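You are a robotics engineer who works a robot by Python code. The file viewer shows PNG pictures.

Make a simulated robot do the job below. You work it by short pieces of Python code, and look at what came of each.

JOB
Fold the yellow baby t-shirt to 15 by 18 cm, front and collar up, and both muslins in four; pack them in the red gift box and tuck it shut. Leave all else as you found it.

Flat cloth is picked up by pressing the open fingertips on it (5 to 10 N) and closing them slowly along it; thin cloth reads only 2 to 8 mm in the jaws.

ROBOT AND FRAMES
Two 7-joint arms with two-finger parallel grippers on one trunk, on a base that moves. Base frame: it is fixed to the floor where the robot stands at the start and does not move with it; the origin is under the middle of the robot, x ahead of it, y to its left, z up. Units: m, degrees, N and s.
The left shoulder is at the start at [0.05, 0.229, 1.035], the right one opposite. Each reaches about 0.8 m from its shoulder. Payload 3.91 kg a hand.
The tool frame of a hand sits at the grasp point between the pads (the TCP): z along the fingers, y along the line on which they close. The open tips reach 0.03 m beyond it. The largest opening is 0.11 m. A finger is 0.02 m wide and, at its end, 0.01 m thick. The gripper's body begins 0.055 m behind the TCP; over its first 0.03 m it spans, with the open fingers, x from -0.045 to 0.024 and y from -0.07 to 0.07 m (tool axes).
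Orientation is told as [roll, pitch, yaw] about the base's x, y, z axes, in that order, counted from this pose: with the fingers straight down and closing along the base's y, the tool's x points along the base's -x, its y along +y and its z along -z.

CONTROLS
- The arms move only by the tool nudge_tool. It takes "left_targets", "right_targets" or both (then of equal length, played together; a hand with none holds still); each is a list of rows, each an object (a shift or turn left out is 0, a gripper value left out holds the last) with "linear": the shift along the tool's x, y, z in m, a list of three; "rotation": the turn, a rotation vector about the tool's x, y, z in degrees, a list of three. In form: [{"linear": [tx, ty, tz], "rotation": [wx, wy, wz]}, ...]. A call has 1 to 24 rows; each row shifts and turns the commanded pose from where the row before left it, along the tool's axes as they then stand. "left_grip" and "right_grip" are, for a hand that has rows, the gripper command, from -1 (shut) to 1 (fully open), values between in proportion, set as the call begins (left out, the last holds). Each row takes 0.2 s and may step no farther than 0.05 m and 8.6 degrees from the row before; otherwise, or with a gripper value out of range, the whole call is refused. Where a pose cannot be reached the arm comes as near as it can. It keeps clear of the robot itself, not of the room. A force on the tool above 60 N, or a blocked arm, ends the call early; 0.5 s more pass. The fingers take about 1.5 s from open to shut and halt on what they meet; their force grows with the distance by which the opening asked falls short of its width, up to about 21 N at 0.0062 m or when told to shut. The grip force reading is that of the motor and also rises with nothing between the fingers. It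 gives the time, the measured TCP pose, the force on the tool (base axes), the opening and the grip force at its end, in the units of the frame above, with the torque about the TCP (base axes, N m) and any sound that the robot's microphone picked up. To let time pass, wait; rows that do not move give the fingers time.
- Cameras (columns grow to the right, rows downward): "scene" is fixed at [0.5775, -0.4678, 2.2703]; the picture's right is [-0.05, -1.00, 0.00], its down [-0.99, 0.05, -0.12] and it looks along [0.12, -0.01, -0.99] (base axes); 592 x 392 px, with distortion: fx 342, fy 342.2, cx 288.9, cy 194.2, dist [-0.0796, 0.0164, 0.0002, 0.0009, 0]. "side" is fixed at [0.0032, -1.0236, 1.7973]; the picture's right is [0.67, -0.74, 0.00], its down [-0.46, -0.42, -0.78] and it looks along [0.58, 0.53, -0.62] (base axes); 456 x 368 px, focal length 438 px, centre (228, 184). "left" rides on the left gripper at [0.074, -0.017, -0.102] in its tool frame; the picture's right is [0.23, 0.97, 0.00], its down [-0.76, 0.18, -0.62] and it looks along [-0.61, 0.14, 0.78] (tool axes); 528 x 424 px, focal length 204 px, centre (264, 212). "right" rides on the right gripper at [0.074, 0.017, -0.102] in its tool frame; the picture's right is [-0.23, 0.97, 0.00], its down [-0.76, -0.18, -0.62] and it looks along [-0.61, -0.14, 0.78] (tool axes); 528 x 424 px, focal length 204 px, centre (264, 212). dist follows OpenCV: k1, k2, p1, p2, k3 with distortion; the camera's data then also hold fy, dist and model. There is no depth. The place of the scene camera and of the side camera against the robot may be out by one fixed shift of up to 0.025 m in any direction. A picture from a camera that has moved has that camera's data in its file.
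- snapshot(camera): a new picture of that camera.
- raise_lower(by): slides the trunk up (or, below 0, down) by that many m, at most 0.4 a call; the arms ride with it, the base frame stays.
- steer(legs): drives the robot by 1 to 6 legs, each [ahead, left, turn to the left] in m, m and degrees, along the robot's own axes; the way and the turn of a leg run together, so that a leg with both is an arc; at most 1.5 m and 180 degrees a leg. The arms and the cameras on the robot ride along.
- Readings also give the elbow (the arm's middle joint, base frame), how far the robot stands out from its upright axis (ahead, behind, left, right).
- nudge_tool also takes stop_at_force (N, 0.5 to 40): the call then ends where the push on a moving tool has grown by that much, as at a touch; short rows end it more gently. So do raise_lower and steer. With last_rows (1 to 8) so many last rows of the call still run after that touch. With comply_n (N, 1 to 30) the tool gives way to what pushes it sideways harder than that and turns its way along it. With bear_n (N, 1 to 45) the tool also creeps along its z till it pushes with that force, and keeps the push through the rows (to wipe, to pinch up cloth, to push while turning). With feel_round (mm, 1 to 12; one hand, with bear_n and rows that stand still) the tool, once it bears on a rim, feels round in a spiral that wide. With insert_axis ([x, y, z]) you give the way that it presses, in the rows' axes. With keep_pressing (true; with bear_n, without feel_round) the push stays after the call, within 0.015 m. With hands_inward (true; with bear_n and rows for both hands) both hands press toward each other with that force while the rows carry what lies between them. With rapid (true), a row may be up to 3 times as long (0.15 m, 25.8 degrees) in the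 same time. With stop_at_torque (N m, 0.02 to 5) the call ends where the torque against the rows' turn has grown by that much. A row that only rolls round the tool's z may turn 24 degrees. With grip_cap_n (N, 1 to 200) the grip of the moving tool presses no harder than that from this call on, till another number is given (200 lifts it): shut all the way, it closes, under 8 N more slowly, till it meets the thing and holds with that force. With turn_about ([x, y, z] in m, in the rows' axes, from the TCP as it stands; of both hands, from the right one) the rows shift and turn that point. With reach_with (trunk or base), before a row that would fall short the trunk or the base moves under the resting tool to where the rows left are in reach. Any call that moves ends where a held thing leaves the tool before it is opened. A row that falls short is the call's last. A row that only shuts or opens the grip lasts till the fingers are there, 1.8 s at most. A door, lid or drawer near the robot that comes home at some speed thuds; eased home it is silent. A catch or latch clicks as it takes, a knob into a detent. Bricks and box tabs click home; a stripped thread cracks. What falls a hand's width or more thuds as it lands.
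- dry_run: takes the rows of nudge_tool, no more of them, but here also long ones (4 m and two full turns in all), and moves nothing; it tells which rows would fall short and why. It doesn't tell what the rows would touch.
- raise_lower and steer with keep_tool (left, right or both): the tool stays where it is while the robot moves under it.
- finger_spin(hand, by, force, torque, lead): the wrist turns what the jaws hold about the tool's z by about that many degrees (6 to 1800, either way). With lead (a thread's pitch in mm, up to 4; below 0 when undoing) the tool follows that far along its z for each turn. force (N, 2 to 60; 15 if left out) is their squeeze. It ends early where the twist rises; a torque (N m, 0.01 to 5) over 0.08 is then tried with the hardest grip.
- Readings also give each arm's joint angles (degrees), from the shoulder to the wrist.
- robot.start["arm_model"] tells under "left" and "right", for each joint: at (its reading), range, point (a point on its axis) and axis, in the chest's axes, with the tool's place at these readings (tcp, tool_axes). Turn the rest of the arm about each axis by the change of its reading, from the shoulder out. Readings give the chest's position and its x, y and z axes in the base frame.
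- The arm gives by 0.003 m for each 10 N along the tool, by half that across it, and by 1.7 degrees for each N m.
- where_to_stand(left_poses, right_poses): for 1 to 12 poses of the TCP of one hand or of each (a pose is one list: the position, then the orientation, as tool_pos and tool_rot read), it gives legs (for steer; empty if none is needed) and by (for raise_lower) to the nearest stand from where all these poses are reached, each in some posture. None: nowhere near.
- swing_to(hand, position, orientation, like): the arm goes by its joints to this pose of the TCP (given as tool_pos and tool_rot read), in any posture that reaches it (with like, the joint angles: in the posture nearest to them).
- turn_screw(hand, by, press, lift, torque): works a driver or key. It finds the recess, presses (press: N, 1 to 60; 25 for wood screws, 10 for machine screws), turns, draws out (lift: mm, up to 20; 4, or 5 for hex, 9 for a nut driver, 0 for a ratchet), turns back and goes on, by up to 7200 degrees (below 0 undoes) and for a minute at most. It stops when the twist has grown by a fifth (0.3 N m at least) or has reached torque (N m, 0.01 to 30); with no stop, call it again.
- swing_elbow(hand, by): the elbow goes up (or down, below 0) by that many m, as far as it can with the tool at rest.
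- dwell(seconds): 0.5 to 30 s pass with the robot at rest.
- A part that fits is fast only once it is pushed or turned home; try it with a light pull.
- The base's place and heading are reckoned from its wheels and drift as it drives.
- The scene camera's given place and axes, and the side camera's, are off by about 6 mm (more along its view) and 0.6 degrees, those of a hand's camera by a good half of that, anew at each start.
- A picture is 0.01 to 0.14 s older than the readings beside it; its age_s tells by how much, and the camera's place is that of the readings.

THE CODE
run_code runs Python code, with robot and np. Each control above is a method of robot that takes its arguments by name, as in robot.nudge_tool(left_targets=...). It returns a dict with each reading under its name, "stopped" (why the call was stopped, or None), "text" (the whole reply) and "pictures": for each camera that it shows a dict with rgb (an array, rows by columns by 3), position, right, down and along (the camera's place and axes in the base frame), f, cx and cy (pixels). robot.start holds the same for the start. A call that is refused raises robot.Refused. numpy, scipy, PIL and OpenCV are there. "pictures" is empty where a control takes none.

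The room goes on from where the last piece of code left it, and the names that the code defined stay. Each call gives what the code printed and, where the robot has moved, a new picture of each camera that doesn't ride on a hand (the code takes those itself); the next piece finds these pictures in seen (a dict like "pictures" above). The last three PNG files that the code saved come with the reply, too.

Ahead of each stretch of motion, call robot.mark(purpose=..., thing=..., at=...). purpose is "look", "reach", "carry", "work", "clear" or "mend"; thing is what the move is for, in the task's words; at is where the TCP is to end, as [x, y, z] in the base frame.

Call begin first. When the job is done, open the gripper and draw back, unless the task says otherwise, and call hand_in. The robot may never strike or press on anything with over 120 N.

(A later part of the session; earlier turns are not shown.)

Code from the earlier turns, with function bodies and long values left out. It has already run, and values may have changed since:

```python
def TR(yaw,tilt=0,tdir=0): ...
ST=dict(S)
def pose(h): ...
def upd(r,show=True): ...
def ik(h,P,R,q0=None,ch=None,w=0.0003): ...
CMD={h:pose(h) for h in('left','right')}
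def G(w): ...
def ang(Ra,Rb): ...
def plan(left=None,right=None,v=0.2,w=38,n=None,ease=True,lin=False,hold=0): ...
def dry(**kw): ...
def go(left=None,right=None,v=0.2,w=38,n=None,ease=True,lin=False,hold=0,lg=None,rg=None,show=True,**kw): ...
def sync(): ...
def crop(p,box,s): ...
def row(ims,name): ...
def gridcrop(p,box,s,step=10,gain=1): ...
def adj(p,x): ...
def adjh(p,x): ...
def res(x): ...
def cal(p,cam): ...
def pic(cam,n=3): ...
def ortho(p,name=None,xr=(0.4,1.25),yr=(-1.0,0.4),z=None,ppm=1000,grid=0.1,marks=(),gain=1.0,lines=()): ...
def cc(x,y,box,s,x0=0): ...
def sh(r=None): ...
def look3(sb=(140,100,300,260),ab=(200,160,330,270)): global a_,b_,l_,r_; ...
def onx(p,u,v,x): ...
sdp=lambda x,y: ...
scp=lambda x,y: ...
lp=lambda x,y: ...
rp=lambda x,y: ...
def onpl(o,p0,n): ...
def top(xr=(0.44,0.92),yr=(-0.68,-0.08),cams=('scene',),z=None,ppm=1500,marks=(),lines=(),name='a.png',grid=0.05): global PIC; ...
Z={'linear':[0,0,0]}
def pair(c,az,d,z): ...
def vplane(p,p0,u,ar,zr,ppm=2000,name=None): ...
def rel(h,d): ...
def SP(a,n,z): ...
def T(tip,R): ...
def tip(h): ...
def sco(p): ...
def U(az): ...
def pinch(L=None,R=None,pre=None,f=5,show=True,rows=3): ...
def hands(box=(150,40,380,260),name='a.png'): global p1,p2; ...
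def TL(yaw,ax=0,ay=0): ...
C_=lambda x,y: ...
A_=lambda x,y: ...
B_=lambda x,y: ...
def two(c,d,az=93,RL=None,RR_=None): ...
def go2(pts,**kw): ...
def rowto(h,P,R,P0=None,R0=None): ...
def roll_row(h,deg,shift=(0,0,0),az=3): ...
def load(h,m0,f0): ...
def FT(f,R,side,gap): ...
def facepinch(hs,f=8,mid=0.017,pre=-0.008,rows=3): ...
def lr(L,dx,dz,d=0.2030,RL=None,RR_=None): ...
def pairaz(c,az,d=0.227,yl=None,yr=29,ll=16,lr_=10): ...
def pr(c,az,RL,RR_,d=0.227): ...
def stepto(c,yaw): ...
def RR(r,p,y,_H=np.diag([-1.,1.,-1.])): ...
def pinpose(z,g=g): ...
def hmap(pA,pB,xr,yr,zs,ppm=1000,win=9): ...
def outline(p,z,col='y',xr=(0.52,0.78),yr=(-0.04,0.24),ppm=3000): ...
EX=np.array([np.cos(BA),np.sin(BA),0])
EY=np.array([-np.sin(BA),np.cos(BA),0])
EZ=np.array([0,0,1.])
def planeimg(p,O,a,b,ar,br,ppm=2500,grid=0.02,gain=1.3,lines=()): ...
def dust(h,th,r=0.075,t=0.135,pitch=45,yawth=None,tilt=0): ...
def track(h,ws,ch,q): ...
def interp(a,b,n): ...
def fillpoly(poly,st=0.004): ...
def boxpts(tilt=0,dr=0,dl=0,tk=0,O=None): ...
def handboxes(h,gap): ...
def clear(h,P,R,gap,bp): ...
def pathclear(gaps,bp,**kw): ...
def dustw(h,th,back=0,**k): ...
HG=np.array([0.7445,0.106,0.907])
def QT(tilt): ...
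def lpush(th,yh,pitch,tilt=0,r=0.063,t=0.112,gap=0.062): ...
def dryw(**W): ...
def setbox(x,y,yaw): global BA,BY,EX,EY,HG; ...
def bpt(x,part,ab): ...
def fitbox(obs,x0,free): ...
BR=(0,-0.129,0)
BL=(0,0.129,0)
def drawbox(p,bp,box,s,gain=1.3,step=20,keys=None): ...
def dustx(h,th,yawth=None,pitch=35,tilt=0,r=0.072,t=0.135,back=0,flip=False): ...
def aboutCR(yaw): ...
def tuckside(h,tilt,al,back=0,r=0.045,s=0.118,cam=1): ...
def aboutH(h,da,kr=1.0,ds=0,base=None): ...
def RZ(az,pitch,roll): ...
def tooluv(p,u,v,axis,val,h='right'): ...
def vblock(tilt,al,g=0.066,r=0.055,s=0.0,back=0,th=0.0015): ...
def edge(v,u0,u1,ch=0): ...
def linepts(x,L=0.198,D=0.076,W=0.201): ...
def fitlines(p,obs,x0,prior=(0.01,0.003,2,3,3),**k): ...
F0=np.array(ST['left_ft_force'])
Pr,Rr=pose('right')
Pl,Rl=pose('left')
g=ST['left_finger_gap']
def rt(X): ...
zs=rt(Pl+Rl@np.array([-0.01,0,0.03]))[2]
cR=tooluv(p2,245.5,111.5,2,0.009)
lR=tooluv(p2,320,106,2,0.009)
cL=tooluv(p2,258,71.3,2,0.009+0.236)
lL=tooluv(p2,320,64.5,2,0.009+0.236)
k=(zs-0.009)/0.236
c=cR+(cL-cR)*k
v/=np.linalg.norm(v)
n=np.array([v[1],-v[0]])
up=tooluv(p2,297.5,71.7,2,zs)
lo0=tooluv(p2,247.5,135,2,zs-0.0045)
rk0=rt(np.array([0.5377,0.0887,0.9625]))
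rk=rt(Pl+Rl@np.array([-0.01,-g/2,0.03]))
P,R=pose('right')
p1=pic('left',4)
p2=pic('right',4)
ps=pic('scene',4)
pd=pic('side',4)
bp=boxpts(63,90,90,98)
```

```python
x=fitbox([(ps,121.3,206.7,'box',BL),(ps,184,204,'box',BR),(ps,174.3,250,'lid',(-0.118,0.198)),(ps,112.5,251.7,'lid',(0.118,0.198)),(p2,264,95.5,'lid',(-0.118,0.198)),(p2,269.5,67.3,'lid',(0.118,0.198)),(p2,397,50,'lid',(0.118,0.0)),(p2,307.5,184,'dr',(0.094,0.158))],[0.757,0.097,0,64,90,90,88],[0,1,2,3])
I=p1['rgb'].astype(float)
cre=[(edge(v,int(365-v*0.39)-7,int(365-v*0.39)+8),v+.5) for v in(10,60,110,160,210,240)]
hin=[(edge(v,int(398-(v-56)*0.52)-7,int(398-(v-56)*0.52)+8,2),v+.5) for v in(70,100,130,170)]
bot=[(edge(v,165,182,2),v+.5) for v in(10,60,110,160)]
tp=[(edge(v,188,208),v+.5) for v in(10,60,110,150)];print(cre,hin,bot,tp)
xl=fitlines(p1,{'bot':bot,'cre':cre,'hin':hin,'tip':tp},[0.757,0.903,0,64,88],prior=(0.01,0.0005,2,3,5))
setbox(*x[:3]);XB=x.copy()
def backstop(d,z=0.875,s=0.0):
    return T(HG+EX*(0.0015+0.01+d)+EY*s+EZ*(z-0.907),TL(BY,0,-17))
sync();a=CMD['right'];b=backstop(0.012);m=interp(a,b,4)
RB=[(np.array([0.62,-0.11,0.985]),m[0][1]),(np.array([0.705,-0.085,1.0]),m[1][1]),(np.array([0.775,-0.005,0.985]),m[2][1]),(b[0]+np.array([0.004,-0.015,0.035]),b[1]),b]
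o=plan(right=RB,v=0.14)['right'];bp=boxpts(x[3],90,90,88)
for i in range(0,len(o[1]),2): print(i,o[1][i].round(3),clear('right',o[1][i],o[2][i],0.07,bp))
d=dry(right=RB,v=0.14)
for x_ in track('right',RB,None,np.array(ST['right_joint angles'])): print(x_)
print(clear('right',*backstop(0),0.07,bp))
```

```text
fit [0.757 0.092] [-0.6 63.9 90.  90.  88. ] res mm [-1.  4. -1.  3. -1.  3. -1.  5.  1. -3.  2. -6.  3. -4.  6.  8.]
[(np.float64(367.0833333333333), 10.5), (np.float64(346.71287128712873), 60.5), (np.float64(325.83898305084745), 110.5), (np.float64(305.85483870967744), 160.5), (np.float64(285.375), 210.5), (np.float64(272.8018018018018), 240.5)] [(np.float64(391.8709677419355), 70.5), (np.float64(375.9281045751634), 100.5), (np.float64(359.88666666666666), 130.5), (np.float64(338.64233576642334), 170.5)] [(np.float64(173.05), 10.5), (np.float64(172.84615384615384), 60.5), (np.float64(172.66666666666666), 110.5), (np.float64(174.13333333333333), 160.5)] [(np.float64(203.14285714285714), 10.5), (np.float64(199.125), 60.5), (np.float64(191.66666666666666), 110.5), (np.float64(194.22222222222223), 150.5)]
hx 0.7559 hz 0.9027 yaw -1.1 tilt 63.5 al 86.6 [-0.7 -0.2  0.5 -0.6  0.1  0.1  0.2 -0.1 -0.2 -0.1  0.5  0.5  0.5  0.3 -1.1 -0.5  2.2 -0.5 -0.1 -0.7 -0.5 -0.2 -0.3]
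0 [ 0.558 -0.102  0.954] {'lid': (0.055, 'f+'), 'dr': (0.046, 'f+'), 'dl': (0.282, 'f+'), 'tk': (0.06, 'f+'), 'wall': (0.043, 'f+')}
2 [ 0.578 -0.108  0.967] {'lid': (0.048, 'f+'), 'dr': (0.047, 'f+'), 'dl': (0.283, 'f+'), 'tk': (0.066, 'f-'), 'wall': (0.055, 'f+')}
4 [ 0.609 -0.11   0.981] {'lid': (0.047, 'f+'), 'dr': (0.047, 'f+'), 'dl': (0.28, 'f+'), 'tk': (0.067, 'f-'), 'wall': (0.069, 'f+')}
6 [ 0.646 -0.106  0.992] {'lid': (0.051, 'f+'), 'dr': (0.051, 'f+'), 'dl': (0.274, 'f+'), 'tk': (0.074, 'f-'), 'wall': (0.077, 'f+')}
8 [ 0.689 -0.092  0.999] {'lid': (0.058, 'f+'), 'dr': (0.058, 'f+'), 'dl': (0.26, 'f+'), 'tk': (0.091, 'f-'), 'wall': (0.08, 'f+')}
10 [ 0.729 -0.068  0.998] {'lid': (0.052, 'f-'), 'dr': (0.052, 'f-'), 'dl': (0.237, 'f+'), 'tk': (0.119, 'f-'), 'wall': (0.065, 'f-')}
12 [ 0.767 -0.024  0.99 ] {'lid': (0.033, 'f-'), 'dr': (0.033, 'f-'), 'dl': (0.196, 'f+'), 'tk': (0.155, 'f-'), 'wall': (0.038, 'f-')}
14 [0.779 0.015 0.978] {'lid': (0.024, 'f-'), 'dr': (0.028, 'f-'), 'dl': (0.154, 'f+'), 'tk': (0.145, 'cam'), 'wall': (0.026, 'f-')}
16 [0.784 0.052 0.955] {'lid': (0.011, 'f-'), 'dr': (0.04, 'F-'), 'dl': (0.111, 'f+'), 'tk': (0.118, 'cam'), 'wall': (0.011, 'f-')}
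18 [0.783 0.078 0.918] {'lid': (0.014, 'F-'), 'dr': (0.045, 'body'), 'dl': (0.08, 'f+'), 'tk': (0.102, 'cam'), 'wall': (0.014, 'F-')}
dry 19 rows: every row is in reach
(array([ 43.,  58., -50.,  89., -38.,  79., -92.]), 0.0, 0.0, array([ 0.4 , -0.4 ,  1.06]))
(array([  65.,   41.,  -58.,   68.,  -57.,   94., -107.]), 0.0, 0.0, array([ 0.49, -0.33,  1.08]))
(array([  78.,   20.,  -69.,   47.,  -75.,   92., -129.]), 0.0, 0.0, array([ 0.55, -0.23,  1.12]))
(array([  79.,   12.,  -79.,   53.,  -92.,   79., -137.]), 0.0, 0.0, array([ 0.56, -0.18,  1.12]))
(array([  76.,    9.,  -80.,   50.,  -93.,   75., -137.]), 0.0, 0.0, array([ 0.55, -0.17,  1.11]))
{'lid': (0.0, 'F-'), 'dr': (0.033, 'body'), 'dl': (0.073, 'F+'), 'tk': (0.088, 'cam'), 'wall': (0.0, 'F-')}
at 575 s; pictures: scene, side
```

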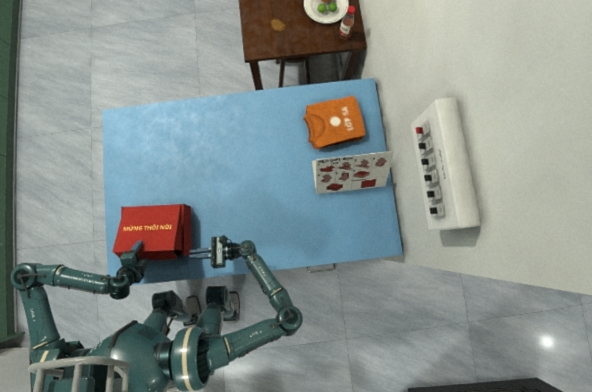

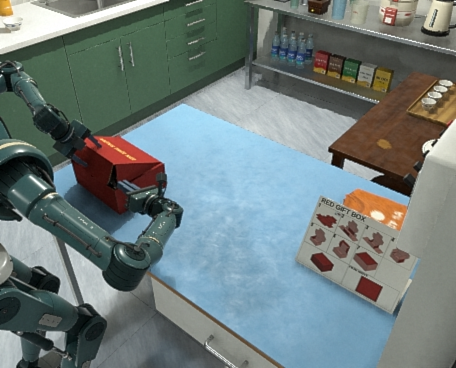

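```python
BY_=BY;BY=0.8
b=backstop(0.015,s=0.012);m=interp(a,b,4)
RB=[(np.array([0.62,-0.11,0.985]),m[0][1]),(np.array([0.705,-0.085,1.0]),m[1][1]),(np.array([0.776,-0.003,0.99]),m[2][1]),(b[0]+np.array([0.003,-0.015,0.04]),b[1]),b]
d=dry(right=RB,v=0.14)
if 'every row' in d['text']:
    robot.mark(purpose='reach',thing='back wall of the red gift box',at=[float(v) for v in backstop(0,s=0.012)[0]])
    go(right=RB,v=0.14,rg=0.07)
    print('dF',np.array(ST['left_ft_force'])-F0,ST['right_ft_force'])
    p1=pic('left',4);p2=pic('right',4);ps=pic('scene',4);pd=pic('side',4)
    bp=boxpts(64,90,90,88)
    row([gridcrop(p1,(150,0,480,300),3,10,1.4),drawbox(p2,bp,(100,0,430,280),3.2,1.0)],'a.png')
    row([drawbox(ps,bp,(90,180,220,290),7),drawbox(pd,bp,(40,100,180,225),6)],'b.png')
BY=BY_
```

```text
dry 19 rows: every row is in reach
t 578.8 stop None
  left [0.5644, 0.1044, 0.9836] [31.2, 0.0, -89.3] F [-2.6, -0.4, 2.1] gap 0.0659 gf 0.1 q [88, 19, -95, 125, 55, -94, 14] el [0.52 0.4  1.17]
  right [0.7827, 0.0957, 0.9031] [17.3, 0.0, 0.7] F [0.3, -0.3, -0.8] gap 0.0695 gf 0.1 q [74, 6, -76, 47, -97, 77, -140] el [ 0.55 -0.15  1.1 ]
  !! ["right joints allow a turn about the tool's z of: [310.0, -30.0]"]
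dF [-1.   0.1  1.6] [0.3, -0.3, -0.8]
at 579 s; pictures: scene, side, b.png
```

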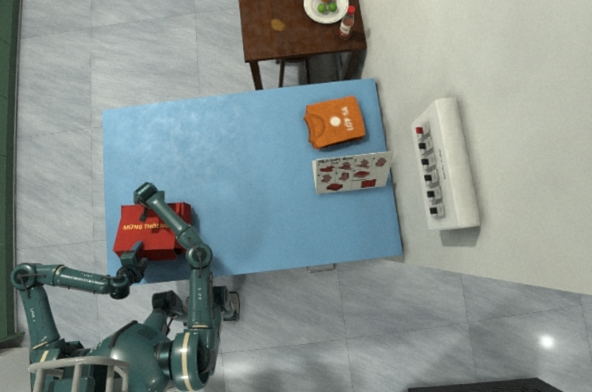

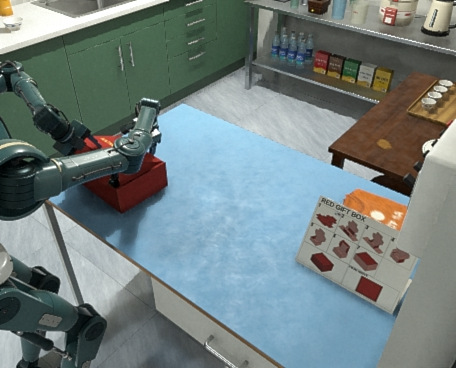

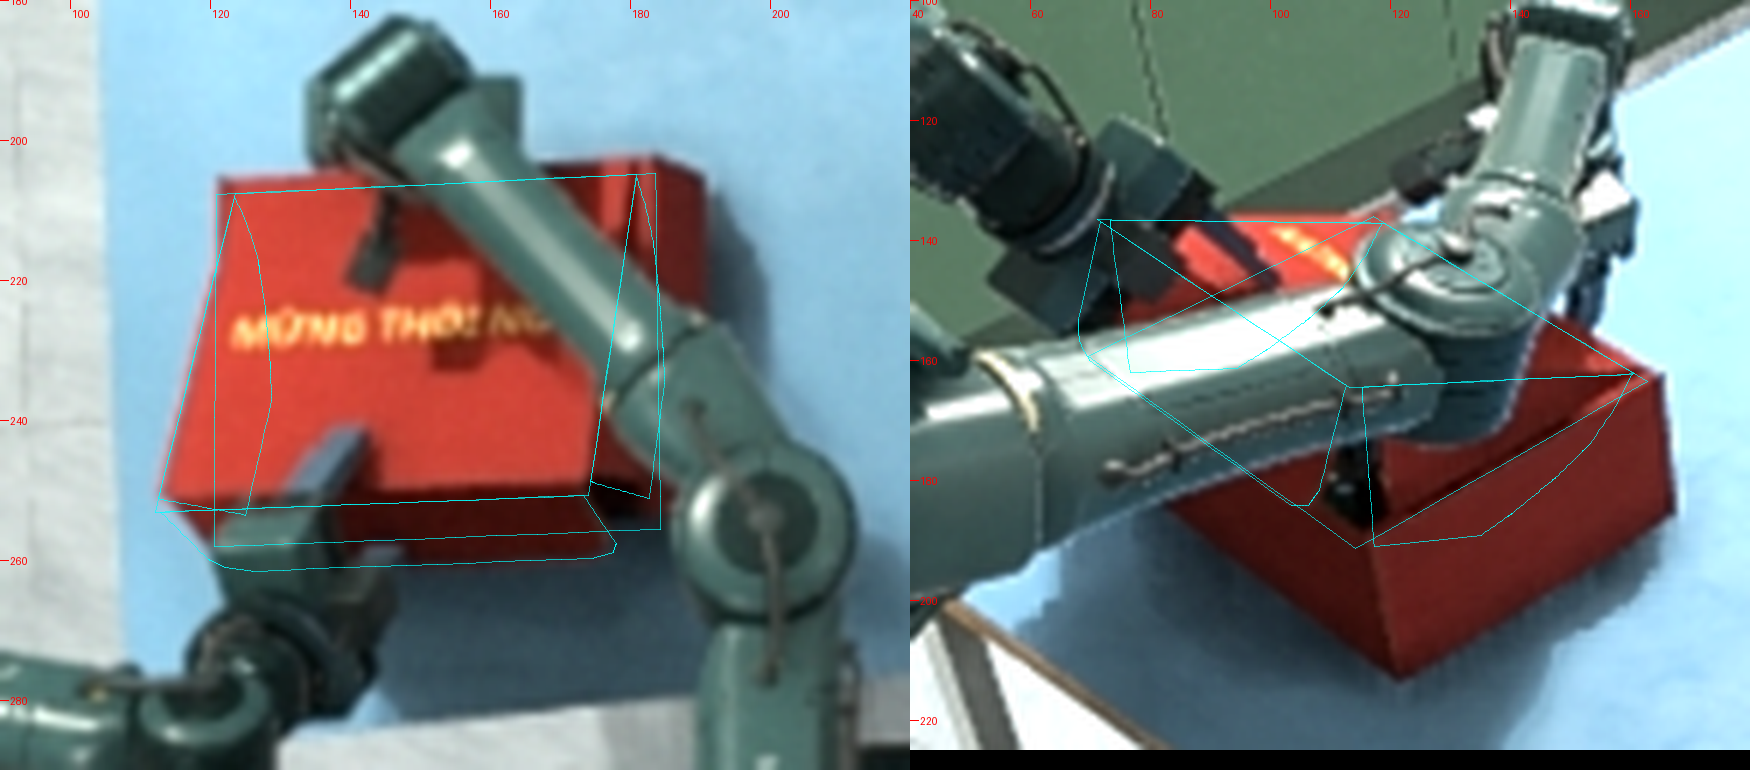

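```python
p1=pic('left',5);p2=pic('right',5)
row([gridcrop(p1,(150,0,450,300),3,10,1.4),gridcrop(p2,(130,30,430,280),3,10,1.0)],'c.png')
ortho(p2,'d.png',(0.72,0.82),(0.0,0.22),0.907,5000,0.01,())
```

```text
at 579 s; pictures: c.png, d.png
```

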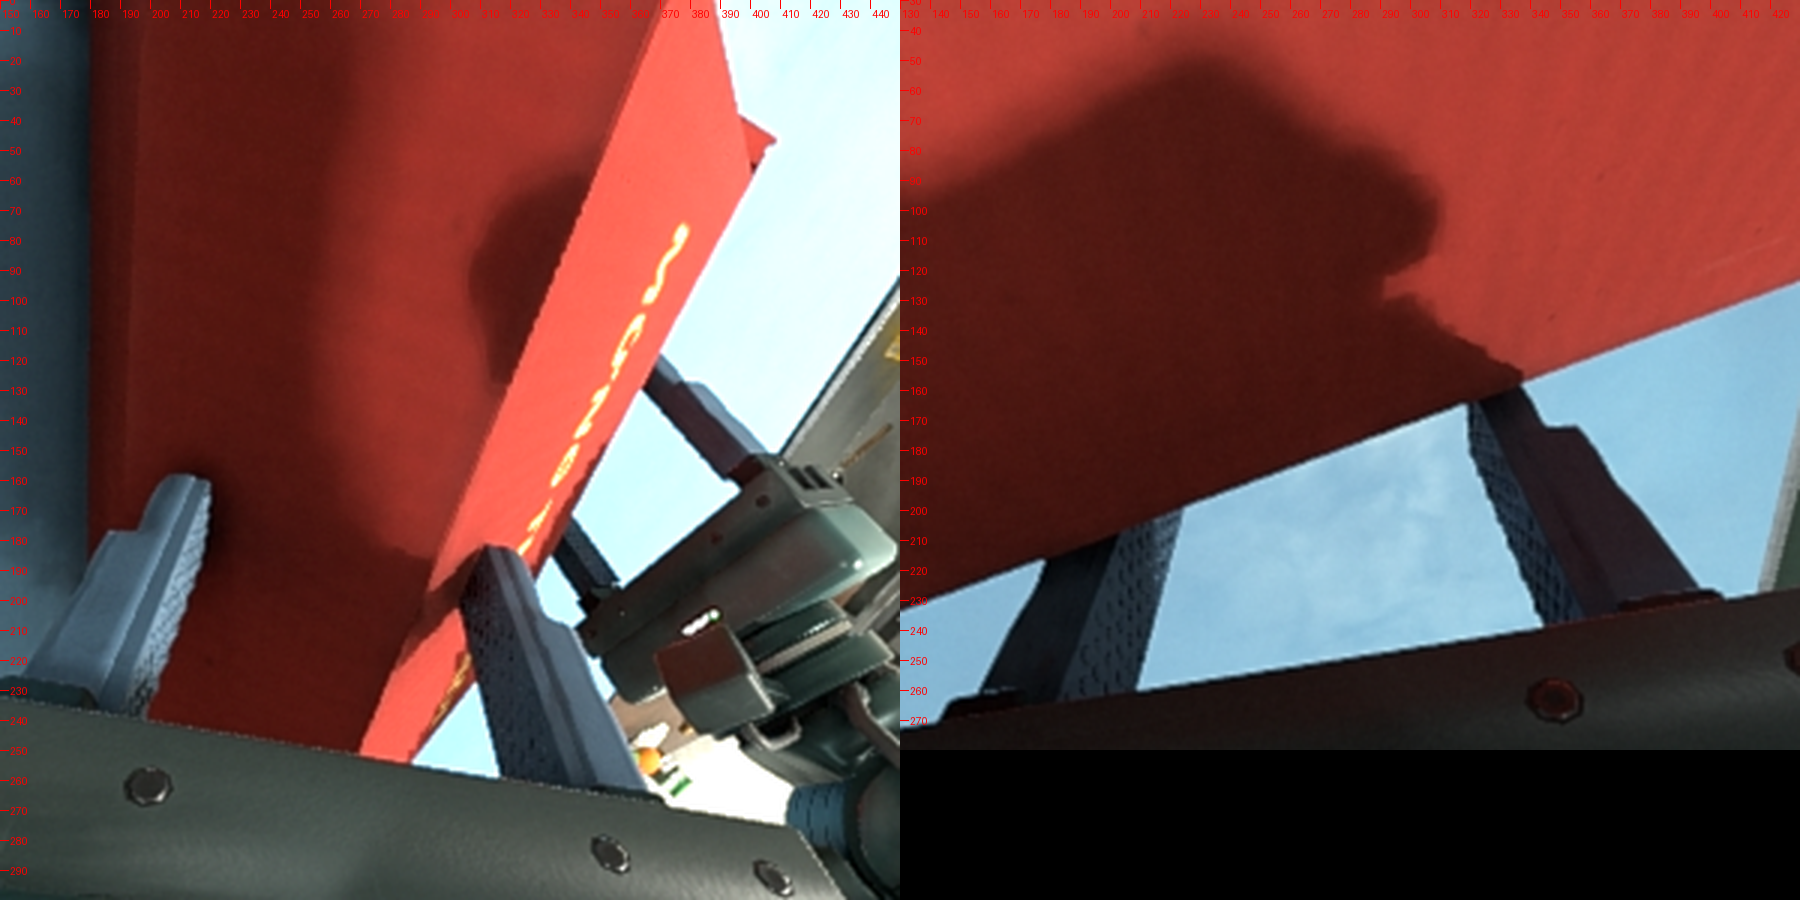

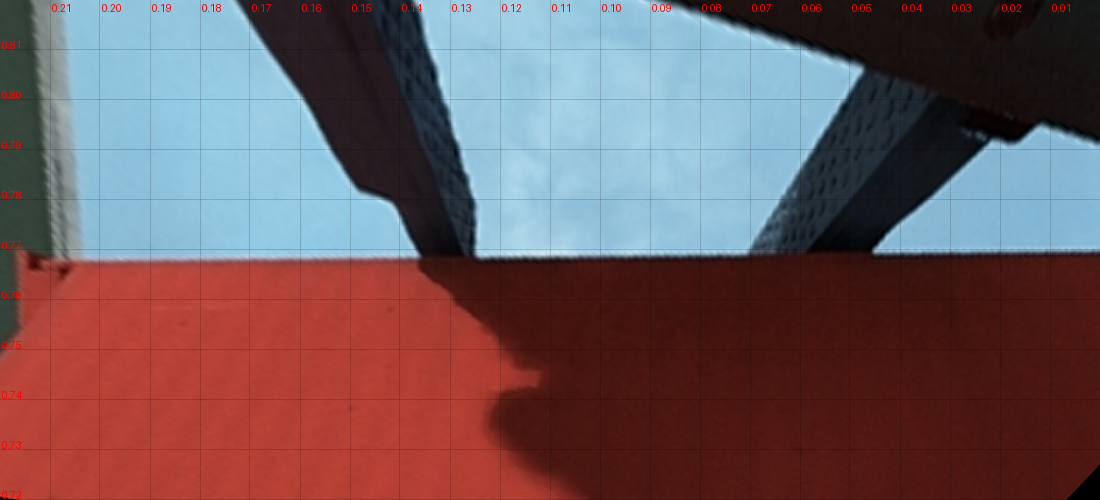

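```python
P,R=CMD['right'];tg=P+np.array([-0.027,0,0])
robot.mark(purpose='work',thing='tuck flap of the red gift box',at=[float(v) for v in tg])
go(right=[(tg,R)],v=0.025,hold=1)
print('dF',np.array(ST['left_ft_force'])-F0,ST['right_ft_force'])
p1=pic('left',6);p2=pic('right',4);pd=pic('side',5)
row([gridcrop(p1,(160,0,260,250),4,10,3.0),gridcrop(p1,(250,0,420,250),4,10,1.0),gridcrop(pd,(70,150,150,220),9,10,2)],'a.png')
```

```text
t 580.5 stop None
  left [0.5637, 0.104, 0.9833] [30.9, 0.0, -89.4] F [-4.6, -0.6, 2.0] gap 0.0662 gf 1.0 q [88, 19, -95, 125, 55, -94, 14] el [0.52 0.4  1.17]
  right [0.758, 0.0952, 0.9036] [16.9, -0.3, 0.5] F [4.6, -0.1, 0.3] gap 0.0695 gf 0.1 q [73, 11, -77, 58, -98, 77, -132] el [ 0.55 -0.18  1.09]
  !! ["right joints allow a turn about the tool's z of: [310.0, -40.0]"]
dF [-3.  -0.1  1.5] [4.6, -0.1, 0.3]
at 581 s; pictures: scene, side, a.png
```

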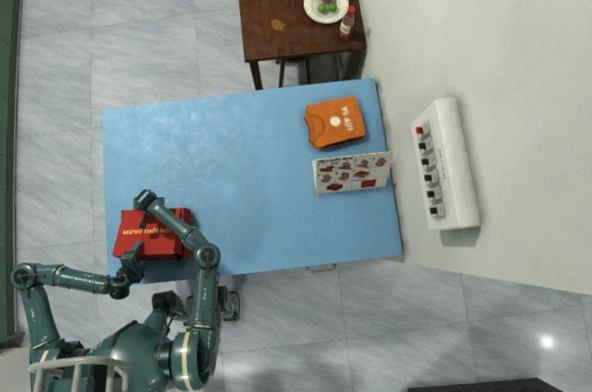

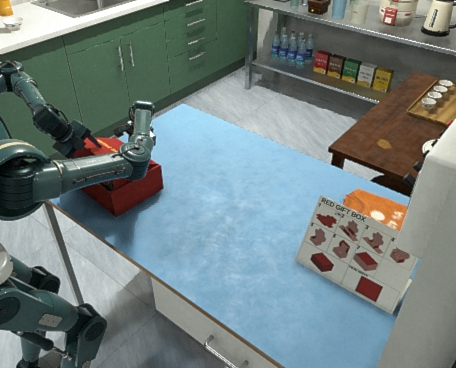

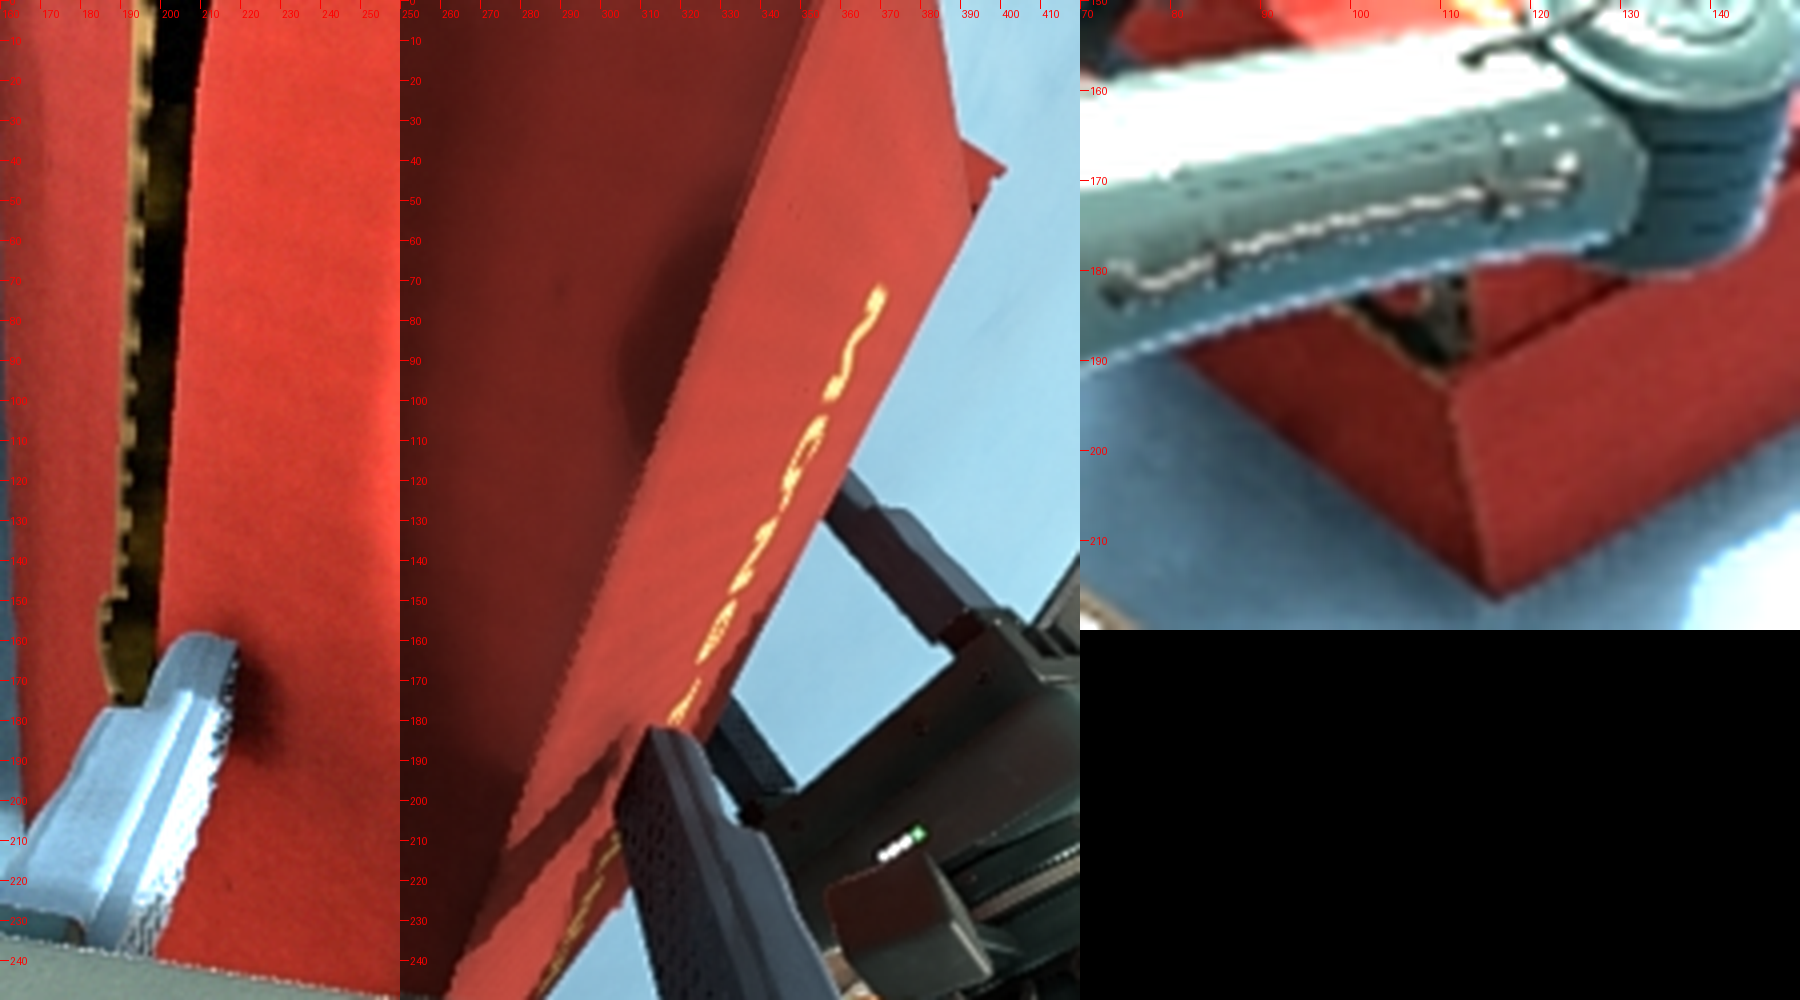

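```python
I=p1['rgb'].astype(float)
cre=[(edge(v,int(353-v*0.37)-6,int(353-v*0.37)+9),v+.5) for v in(10,60,110,160,210,240)]
hin=[(edge(v,int(393-(v-55)*0.53)-6,int(393-(v-55)*0.53)+7,2),v+.5) for v in(65,90,110,160)]
bot=[(edge(v,155,172,2),v+.5) for v in(110,140,170,200)]
tp=[(edge(v,int(212-v*0.085)-4,int(212-v*0.085)+6),v+.5) for v in(20,60,100,140)]
rim=[(edge(v,int(193-v*0.034)-4,int(193-v*0.034)+3,1),v+.5) for v in(20,60,100,140)]
print(np.round(cre,1).tolist(),np.round(hin,1).tolist(),np.round(bot,1).tolist(),np.round(tp,1).tolist(),np.round(rim,1).tolist())
for D_ in(0.074,0.076,0.078):
    xl=fitlines(p1,{'bot':bot,'cre':cre,'hin':hin,'tip':tp,'rim':rim},[0.742,0.903,0.5,63,103],prior=(0.01,0.003,2,3,5),D=D_)
    print('   tip',linepts(xl,D=D_)['tip'].round(4))
```

```text
[[352.0, 10.5], [333.0, 60.5], [314.0, 110.5], [294.8, 160.5], [277.0, 210.5], [264.9, 240.5]] [[388.3, 65.5], [375.6, 90.5], [364.9, 110.5], [338.9, 160.5]] [[163.1, 110.5], [163.1, 140.5], [164.0, 170.5], [170.8, 200.5]] [[209.6, 20.5], [206.6, 60.5], [203.6, 100.5], [200.7, 140.5]] [[193.1, 20.5], [191.1, 60.5], [190.9, 100.5], [187.7, 140.5]]
hx 0.7429 hz 0.9021 yaw -0.1 tilt 62.3 al 100.6 [-0.3  1.6  2.7 -3.9 -0.6 -0.4 -0.2  0.3  0.1  0.8 -0.3 -0.4  0.2  1.  -0.6 -0.2  0.2  0.7 -0.9 -0.2 -0.6  1.1  0.1 -0.3 -0.3 -0.2 -0.5]
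   tip [-0.1985  0.0217]
hx 0.7429 hz 0.9021 yaw -0.1 tilt 62.3 al 101.7 [-0.2  1.6  2.7 -3.9 -0.6 -0.4 -0.2  0.3  0.1  0.8 -0.3 -0.4  0.2  1.  -0.6 -0.2  0.2  0.7 -0.9 -0.2 -0.6  1.1  0.1 -0.3 -0.3 -0.2 -0.3]
   tip [-0.1977  0.0194]
hx 0.7429 hz 0.9021 yaw -0.1 tilt 62.3 al 102.7 [-0.2  1.6  2.7 -3.9 -0.6 -0.4 -0.2  0.3  0.1  0.8 -0.3 -0.4  0.2  0.9 -0.6 -0.3  0.2  0.7 -0.8 -0.2 -0.6  1.2  0.1 -0.3 -0.3 -0.2 -0.1]
   tip [-0.1969  0.0171]
at 581 s; pictures: none, as the robot has not moved
```

```python
setbox(0.7429,0.100,0.4);HG[2]=0.9021
S_=0.007
print(vblock(62.3,101.7,s=S_)[0],pose('left')[0],ang(vblock(62.3,101.7,s=S_)[1],pose('left')[1]))
W=[vblock(64.5,104.5,s=S_),vblock(67.5,105,s=S_),vblock(70.6,104,s=S_)]
for w in W: print(w[0].round(4))
print(clear('left',*W[-1],0.066,boxpts(70.6,90,90,104,O=HG+EZ*0.002)))
CMD['left']=pose('left')
d=dry(left=W,v=0.02,w=8)
if 'every row' in d['text']:
    robot.mark(purpose='work',thing='tuck flap of the red gift box',at=[float(v) for v in W[-1][0]])
    go(left=W,v=0.02,w=8,stop_at_force=7)
    print('dF',np.array(ST['left_ft_force'])-F0,ST['right_ft_force'])
    p1=pic('left',6);p2=pic('right',4);pd=pic('side',5)
    row([gridcrop(p1,(160,0,260,250),4,10,3.0),gridcrop(p1,(250,0,420,250),4,10,1.0),gridcrop(pd,(70,150,150,220),9,10,2)],'a.png')
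```

```text
[0.5646755  0.10575591 0.98411496] [0.5637 0.104  0.9833] 1.1218484298326574
[0.5649 0.1058 0.9764]
[0.5619 0.1057 0.9669]
[0.5574 0.1057 0.9571]
{'lid': (0.001, 'f+'), 'dr': (0.095, 'body'), 'dl': (0.076, 'cam'), 'tk': (0.002, 'f-'), 'wall': (0.004, 'f-')}
dry 8 rows: every row is in reach
t 582.6 stop None
  left [0.558, 0.1057, 0.957] [38.0, 0.0, -89.8] F [-3.7, -1.2, 2.2] gap 0.0662 gf 0.7 q [85, 18, -102, 128, 42, -95, 20] el [0.52 0.39 1.15]
  right [0.7575, 0.0951, 0.9035] [16.9, -0.1, 0.5] F [3.6, -0.3, 0.2] gap 0.0695 gf 0.1 q [73, 11, -77, 58, -98, 77, -132] el [ 0.55 -0.18  1.09]
  !! ["left joints allow a turn about the tool's z of: [230.0, -190.0]"]
dF [-2.1 -0.7  1.7] [3.6, -0.3, 0.2]
at 583 s; pictures: scene, side, a.png
```

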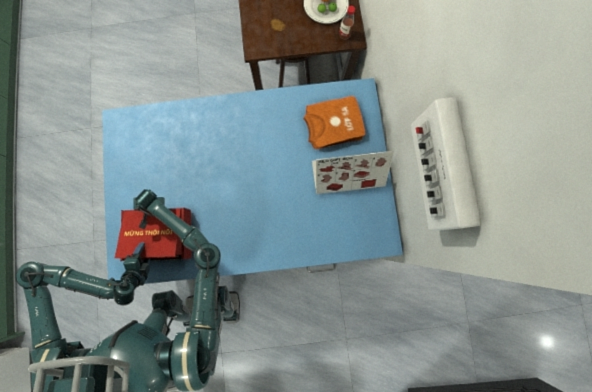

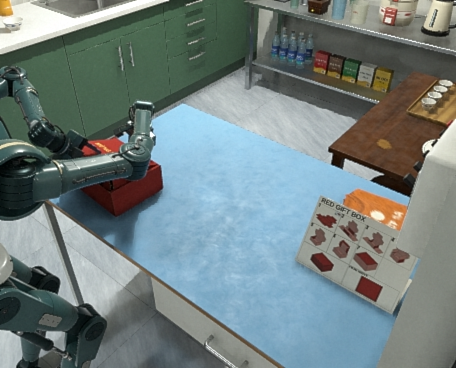

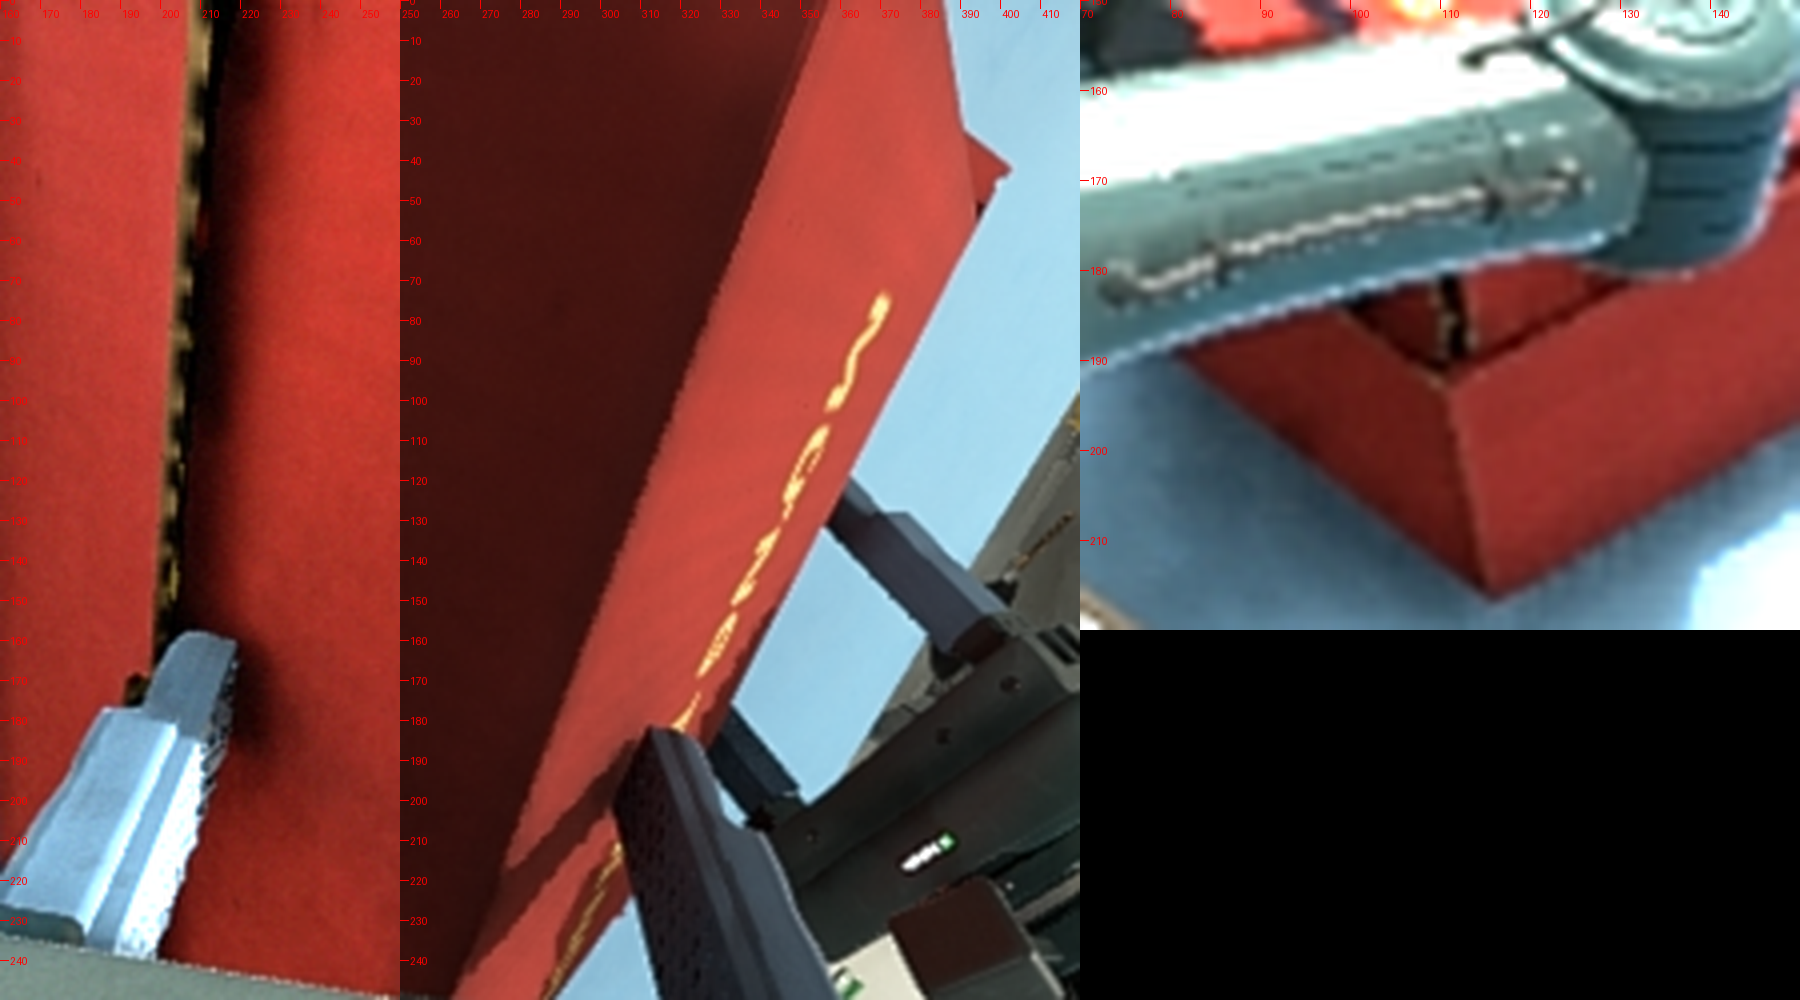

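```python
P,R=pose('left');Uf=P+R[:,2]*0.03+R[:,1]*0.033;q=QT(70.6).T@(Uf-HG);tU=q@EZ;print(tU,q@EX)
def lidpress(tilt,pitch):
    f=HG+QT(tilt)@(tU*EZ+0.0015*EX)+S_*EY;return FT(f,TR(BY-90,pitch,BY),1,0.066)
W=[lidpress(72.5,31),lidpress(76,20),lidpress(82,8),lidpress(88.5,1)]
for w,tl in zip(W,(72.5,76,82,88.5)): print(w[0].round(4),clear('left',*w,0.066,boxpts(tl,90,90,90+(90-tl)*0.7,O=HG+EZ*0.002))['wall'])
d=dry(left=W,v=0.025,w=16)
if 'every row' in d['text']:
    robot.mark(purpose='work',thing='lid of the red gift box',at=[float(v) for v in W[-1][0]])
    go(left=W,v=0.025,w=16,stop_at_force=12)
    print('F',ST['left_ft_force'],ST['right_ft_force'])
    p1=pic('left',6);p2=pic('right',4);pd=pic('side',5)
    row([gridcrop(p1,(150,0,528,260),3,20,1.2),gridcrop(pd,(60,130,180,220),7,10,1.5)],'a.png')
```

```text
0.149542979464557 0.002018760615313827
[0.5569 0.1057 0.9572] (0.009, 'f-')
[0.5568 0.1057 0.9566] (0.015, 'f-')
[0.5581 0.1057 0.9495] (0.018, 'f-')
[0.5599 0.1057 0.9369] (0.017, 'f-')
dry 13 rows: every row is in reach
t 585.6 stop None
  left [0.5614, 0.106, 0.9367] [1.4, -0.2, -89.5] F [-0.9, 0.3, 2.2] gap 0.0659 gf 0.0 q [82, 20, -91, 108, 80, -89, -4] el [0.51 0.4  1.14]
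  right [0.7564, 0.0954, 0.9029] [16.9, 0.0, 0.7] F [0.5, -0.3, -0.6] gap 0.0695 gf 0.1 q [73, 11, -77, 59, -98, 77, -132] el [ 0.55 -0.18  1.09]
  !! ["left joints allow a turn about the tool's z of: [160.0, -180.0]"]
F [-0.9, 0.3, 2.2] [0.5, -0.3, -0.6]
at 586 s; pictures: scene, side, a.png
```

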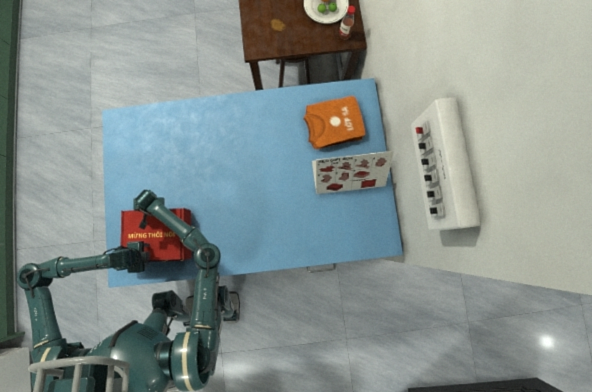

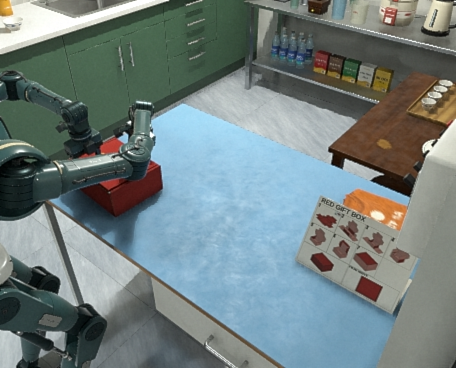

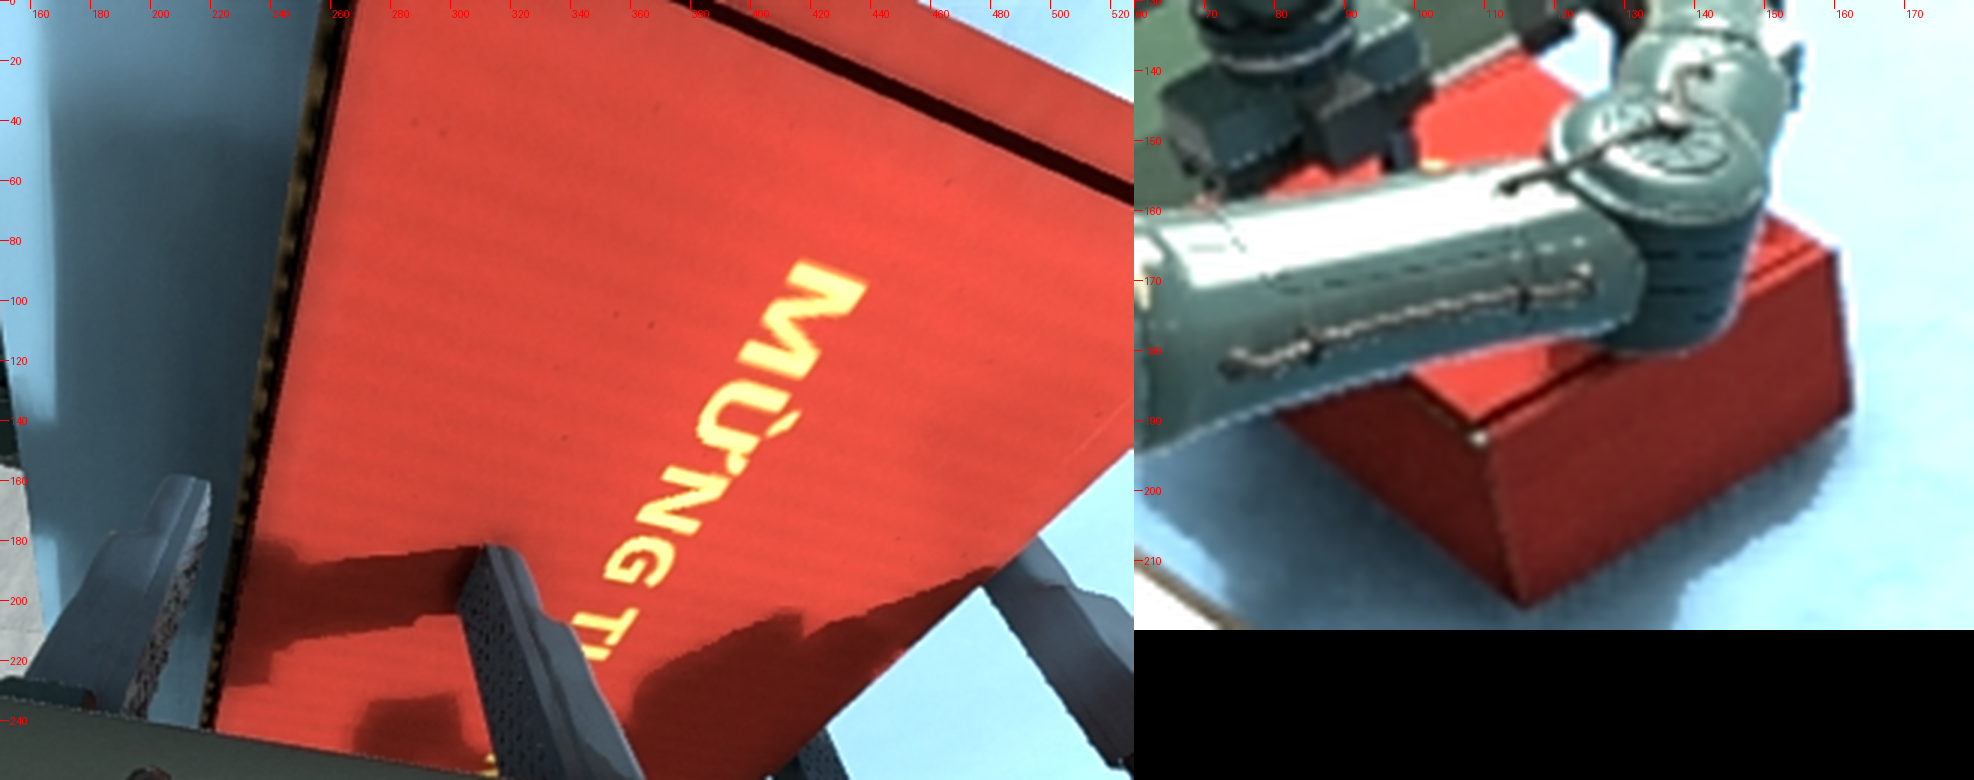

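```python
P,R=pose('left');CMD['left']=(P,R)
go(left=[(P+np.array([0,0,-0.009]),R)],n=5,hold=2,ease=False,stop_at_force=6)
print('F',ST['left_ft_force'],ST['right_ft_force'],tip('left'))
p1=pic('left',6);pd=pic('side',5)
row([gridcrop(p1,(150,0,528,260),3,20,1.2),gridcrop(pd,(60,130,180,220),7,10,1.5)],'a.png')
```

```text
t 587.1 stop None
  left [0.5617, 0.1058, 0.9282] [1.6, -0.2, -89.5] F [-0.5, 0.4, 2.1] gap 0.0659 gf 0.1 q [81, 20, -92, 108, 79, -88, -4] el [0.51 0.4  1.13]
  right [0.7564, 0.0954, 0.9029] [16.9, 0.0, 0.7] F [0.7, -0.3, -0.7] gap 0.0695 gf 0.0 q [73, 11, -77, 59, -98, 77, -132] el [ 0.55 -0.18  1.09]
  !! ["left joints allow a turn about the tool's z of: [160.0, -180.0]"]
F [-0.5, 0.4, 2.1] [0.7, -0.3, -0.7] [0.56253853 0.10570264 0.89821188]
at 587 s; pictures: scene, side, a.png
```

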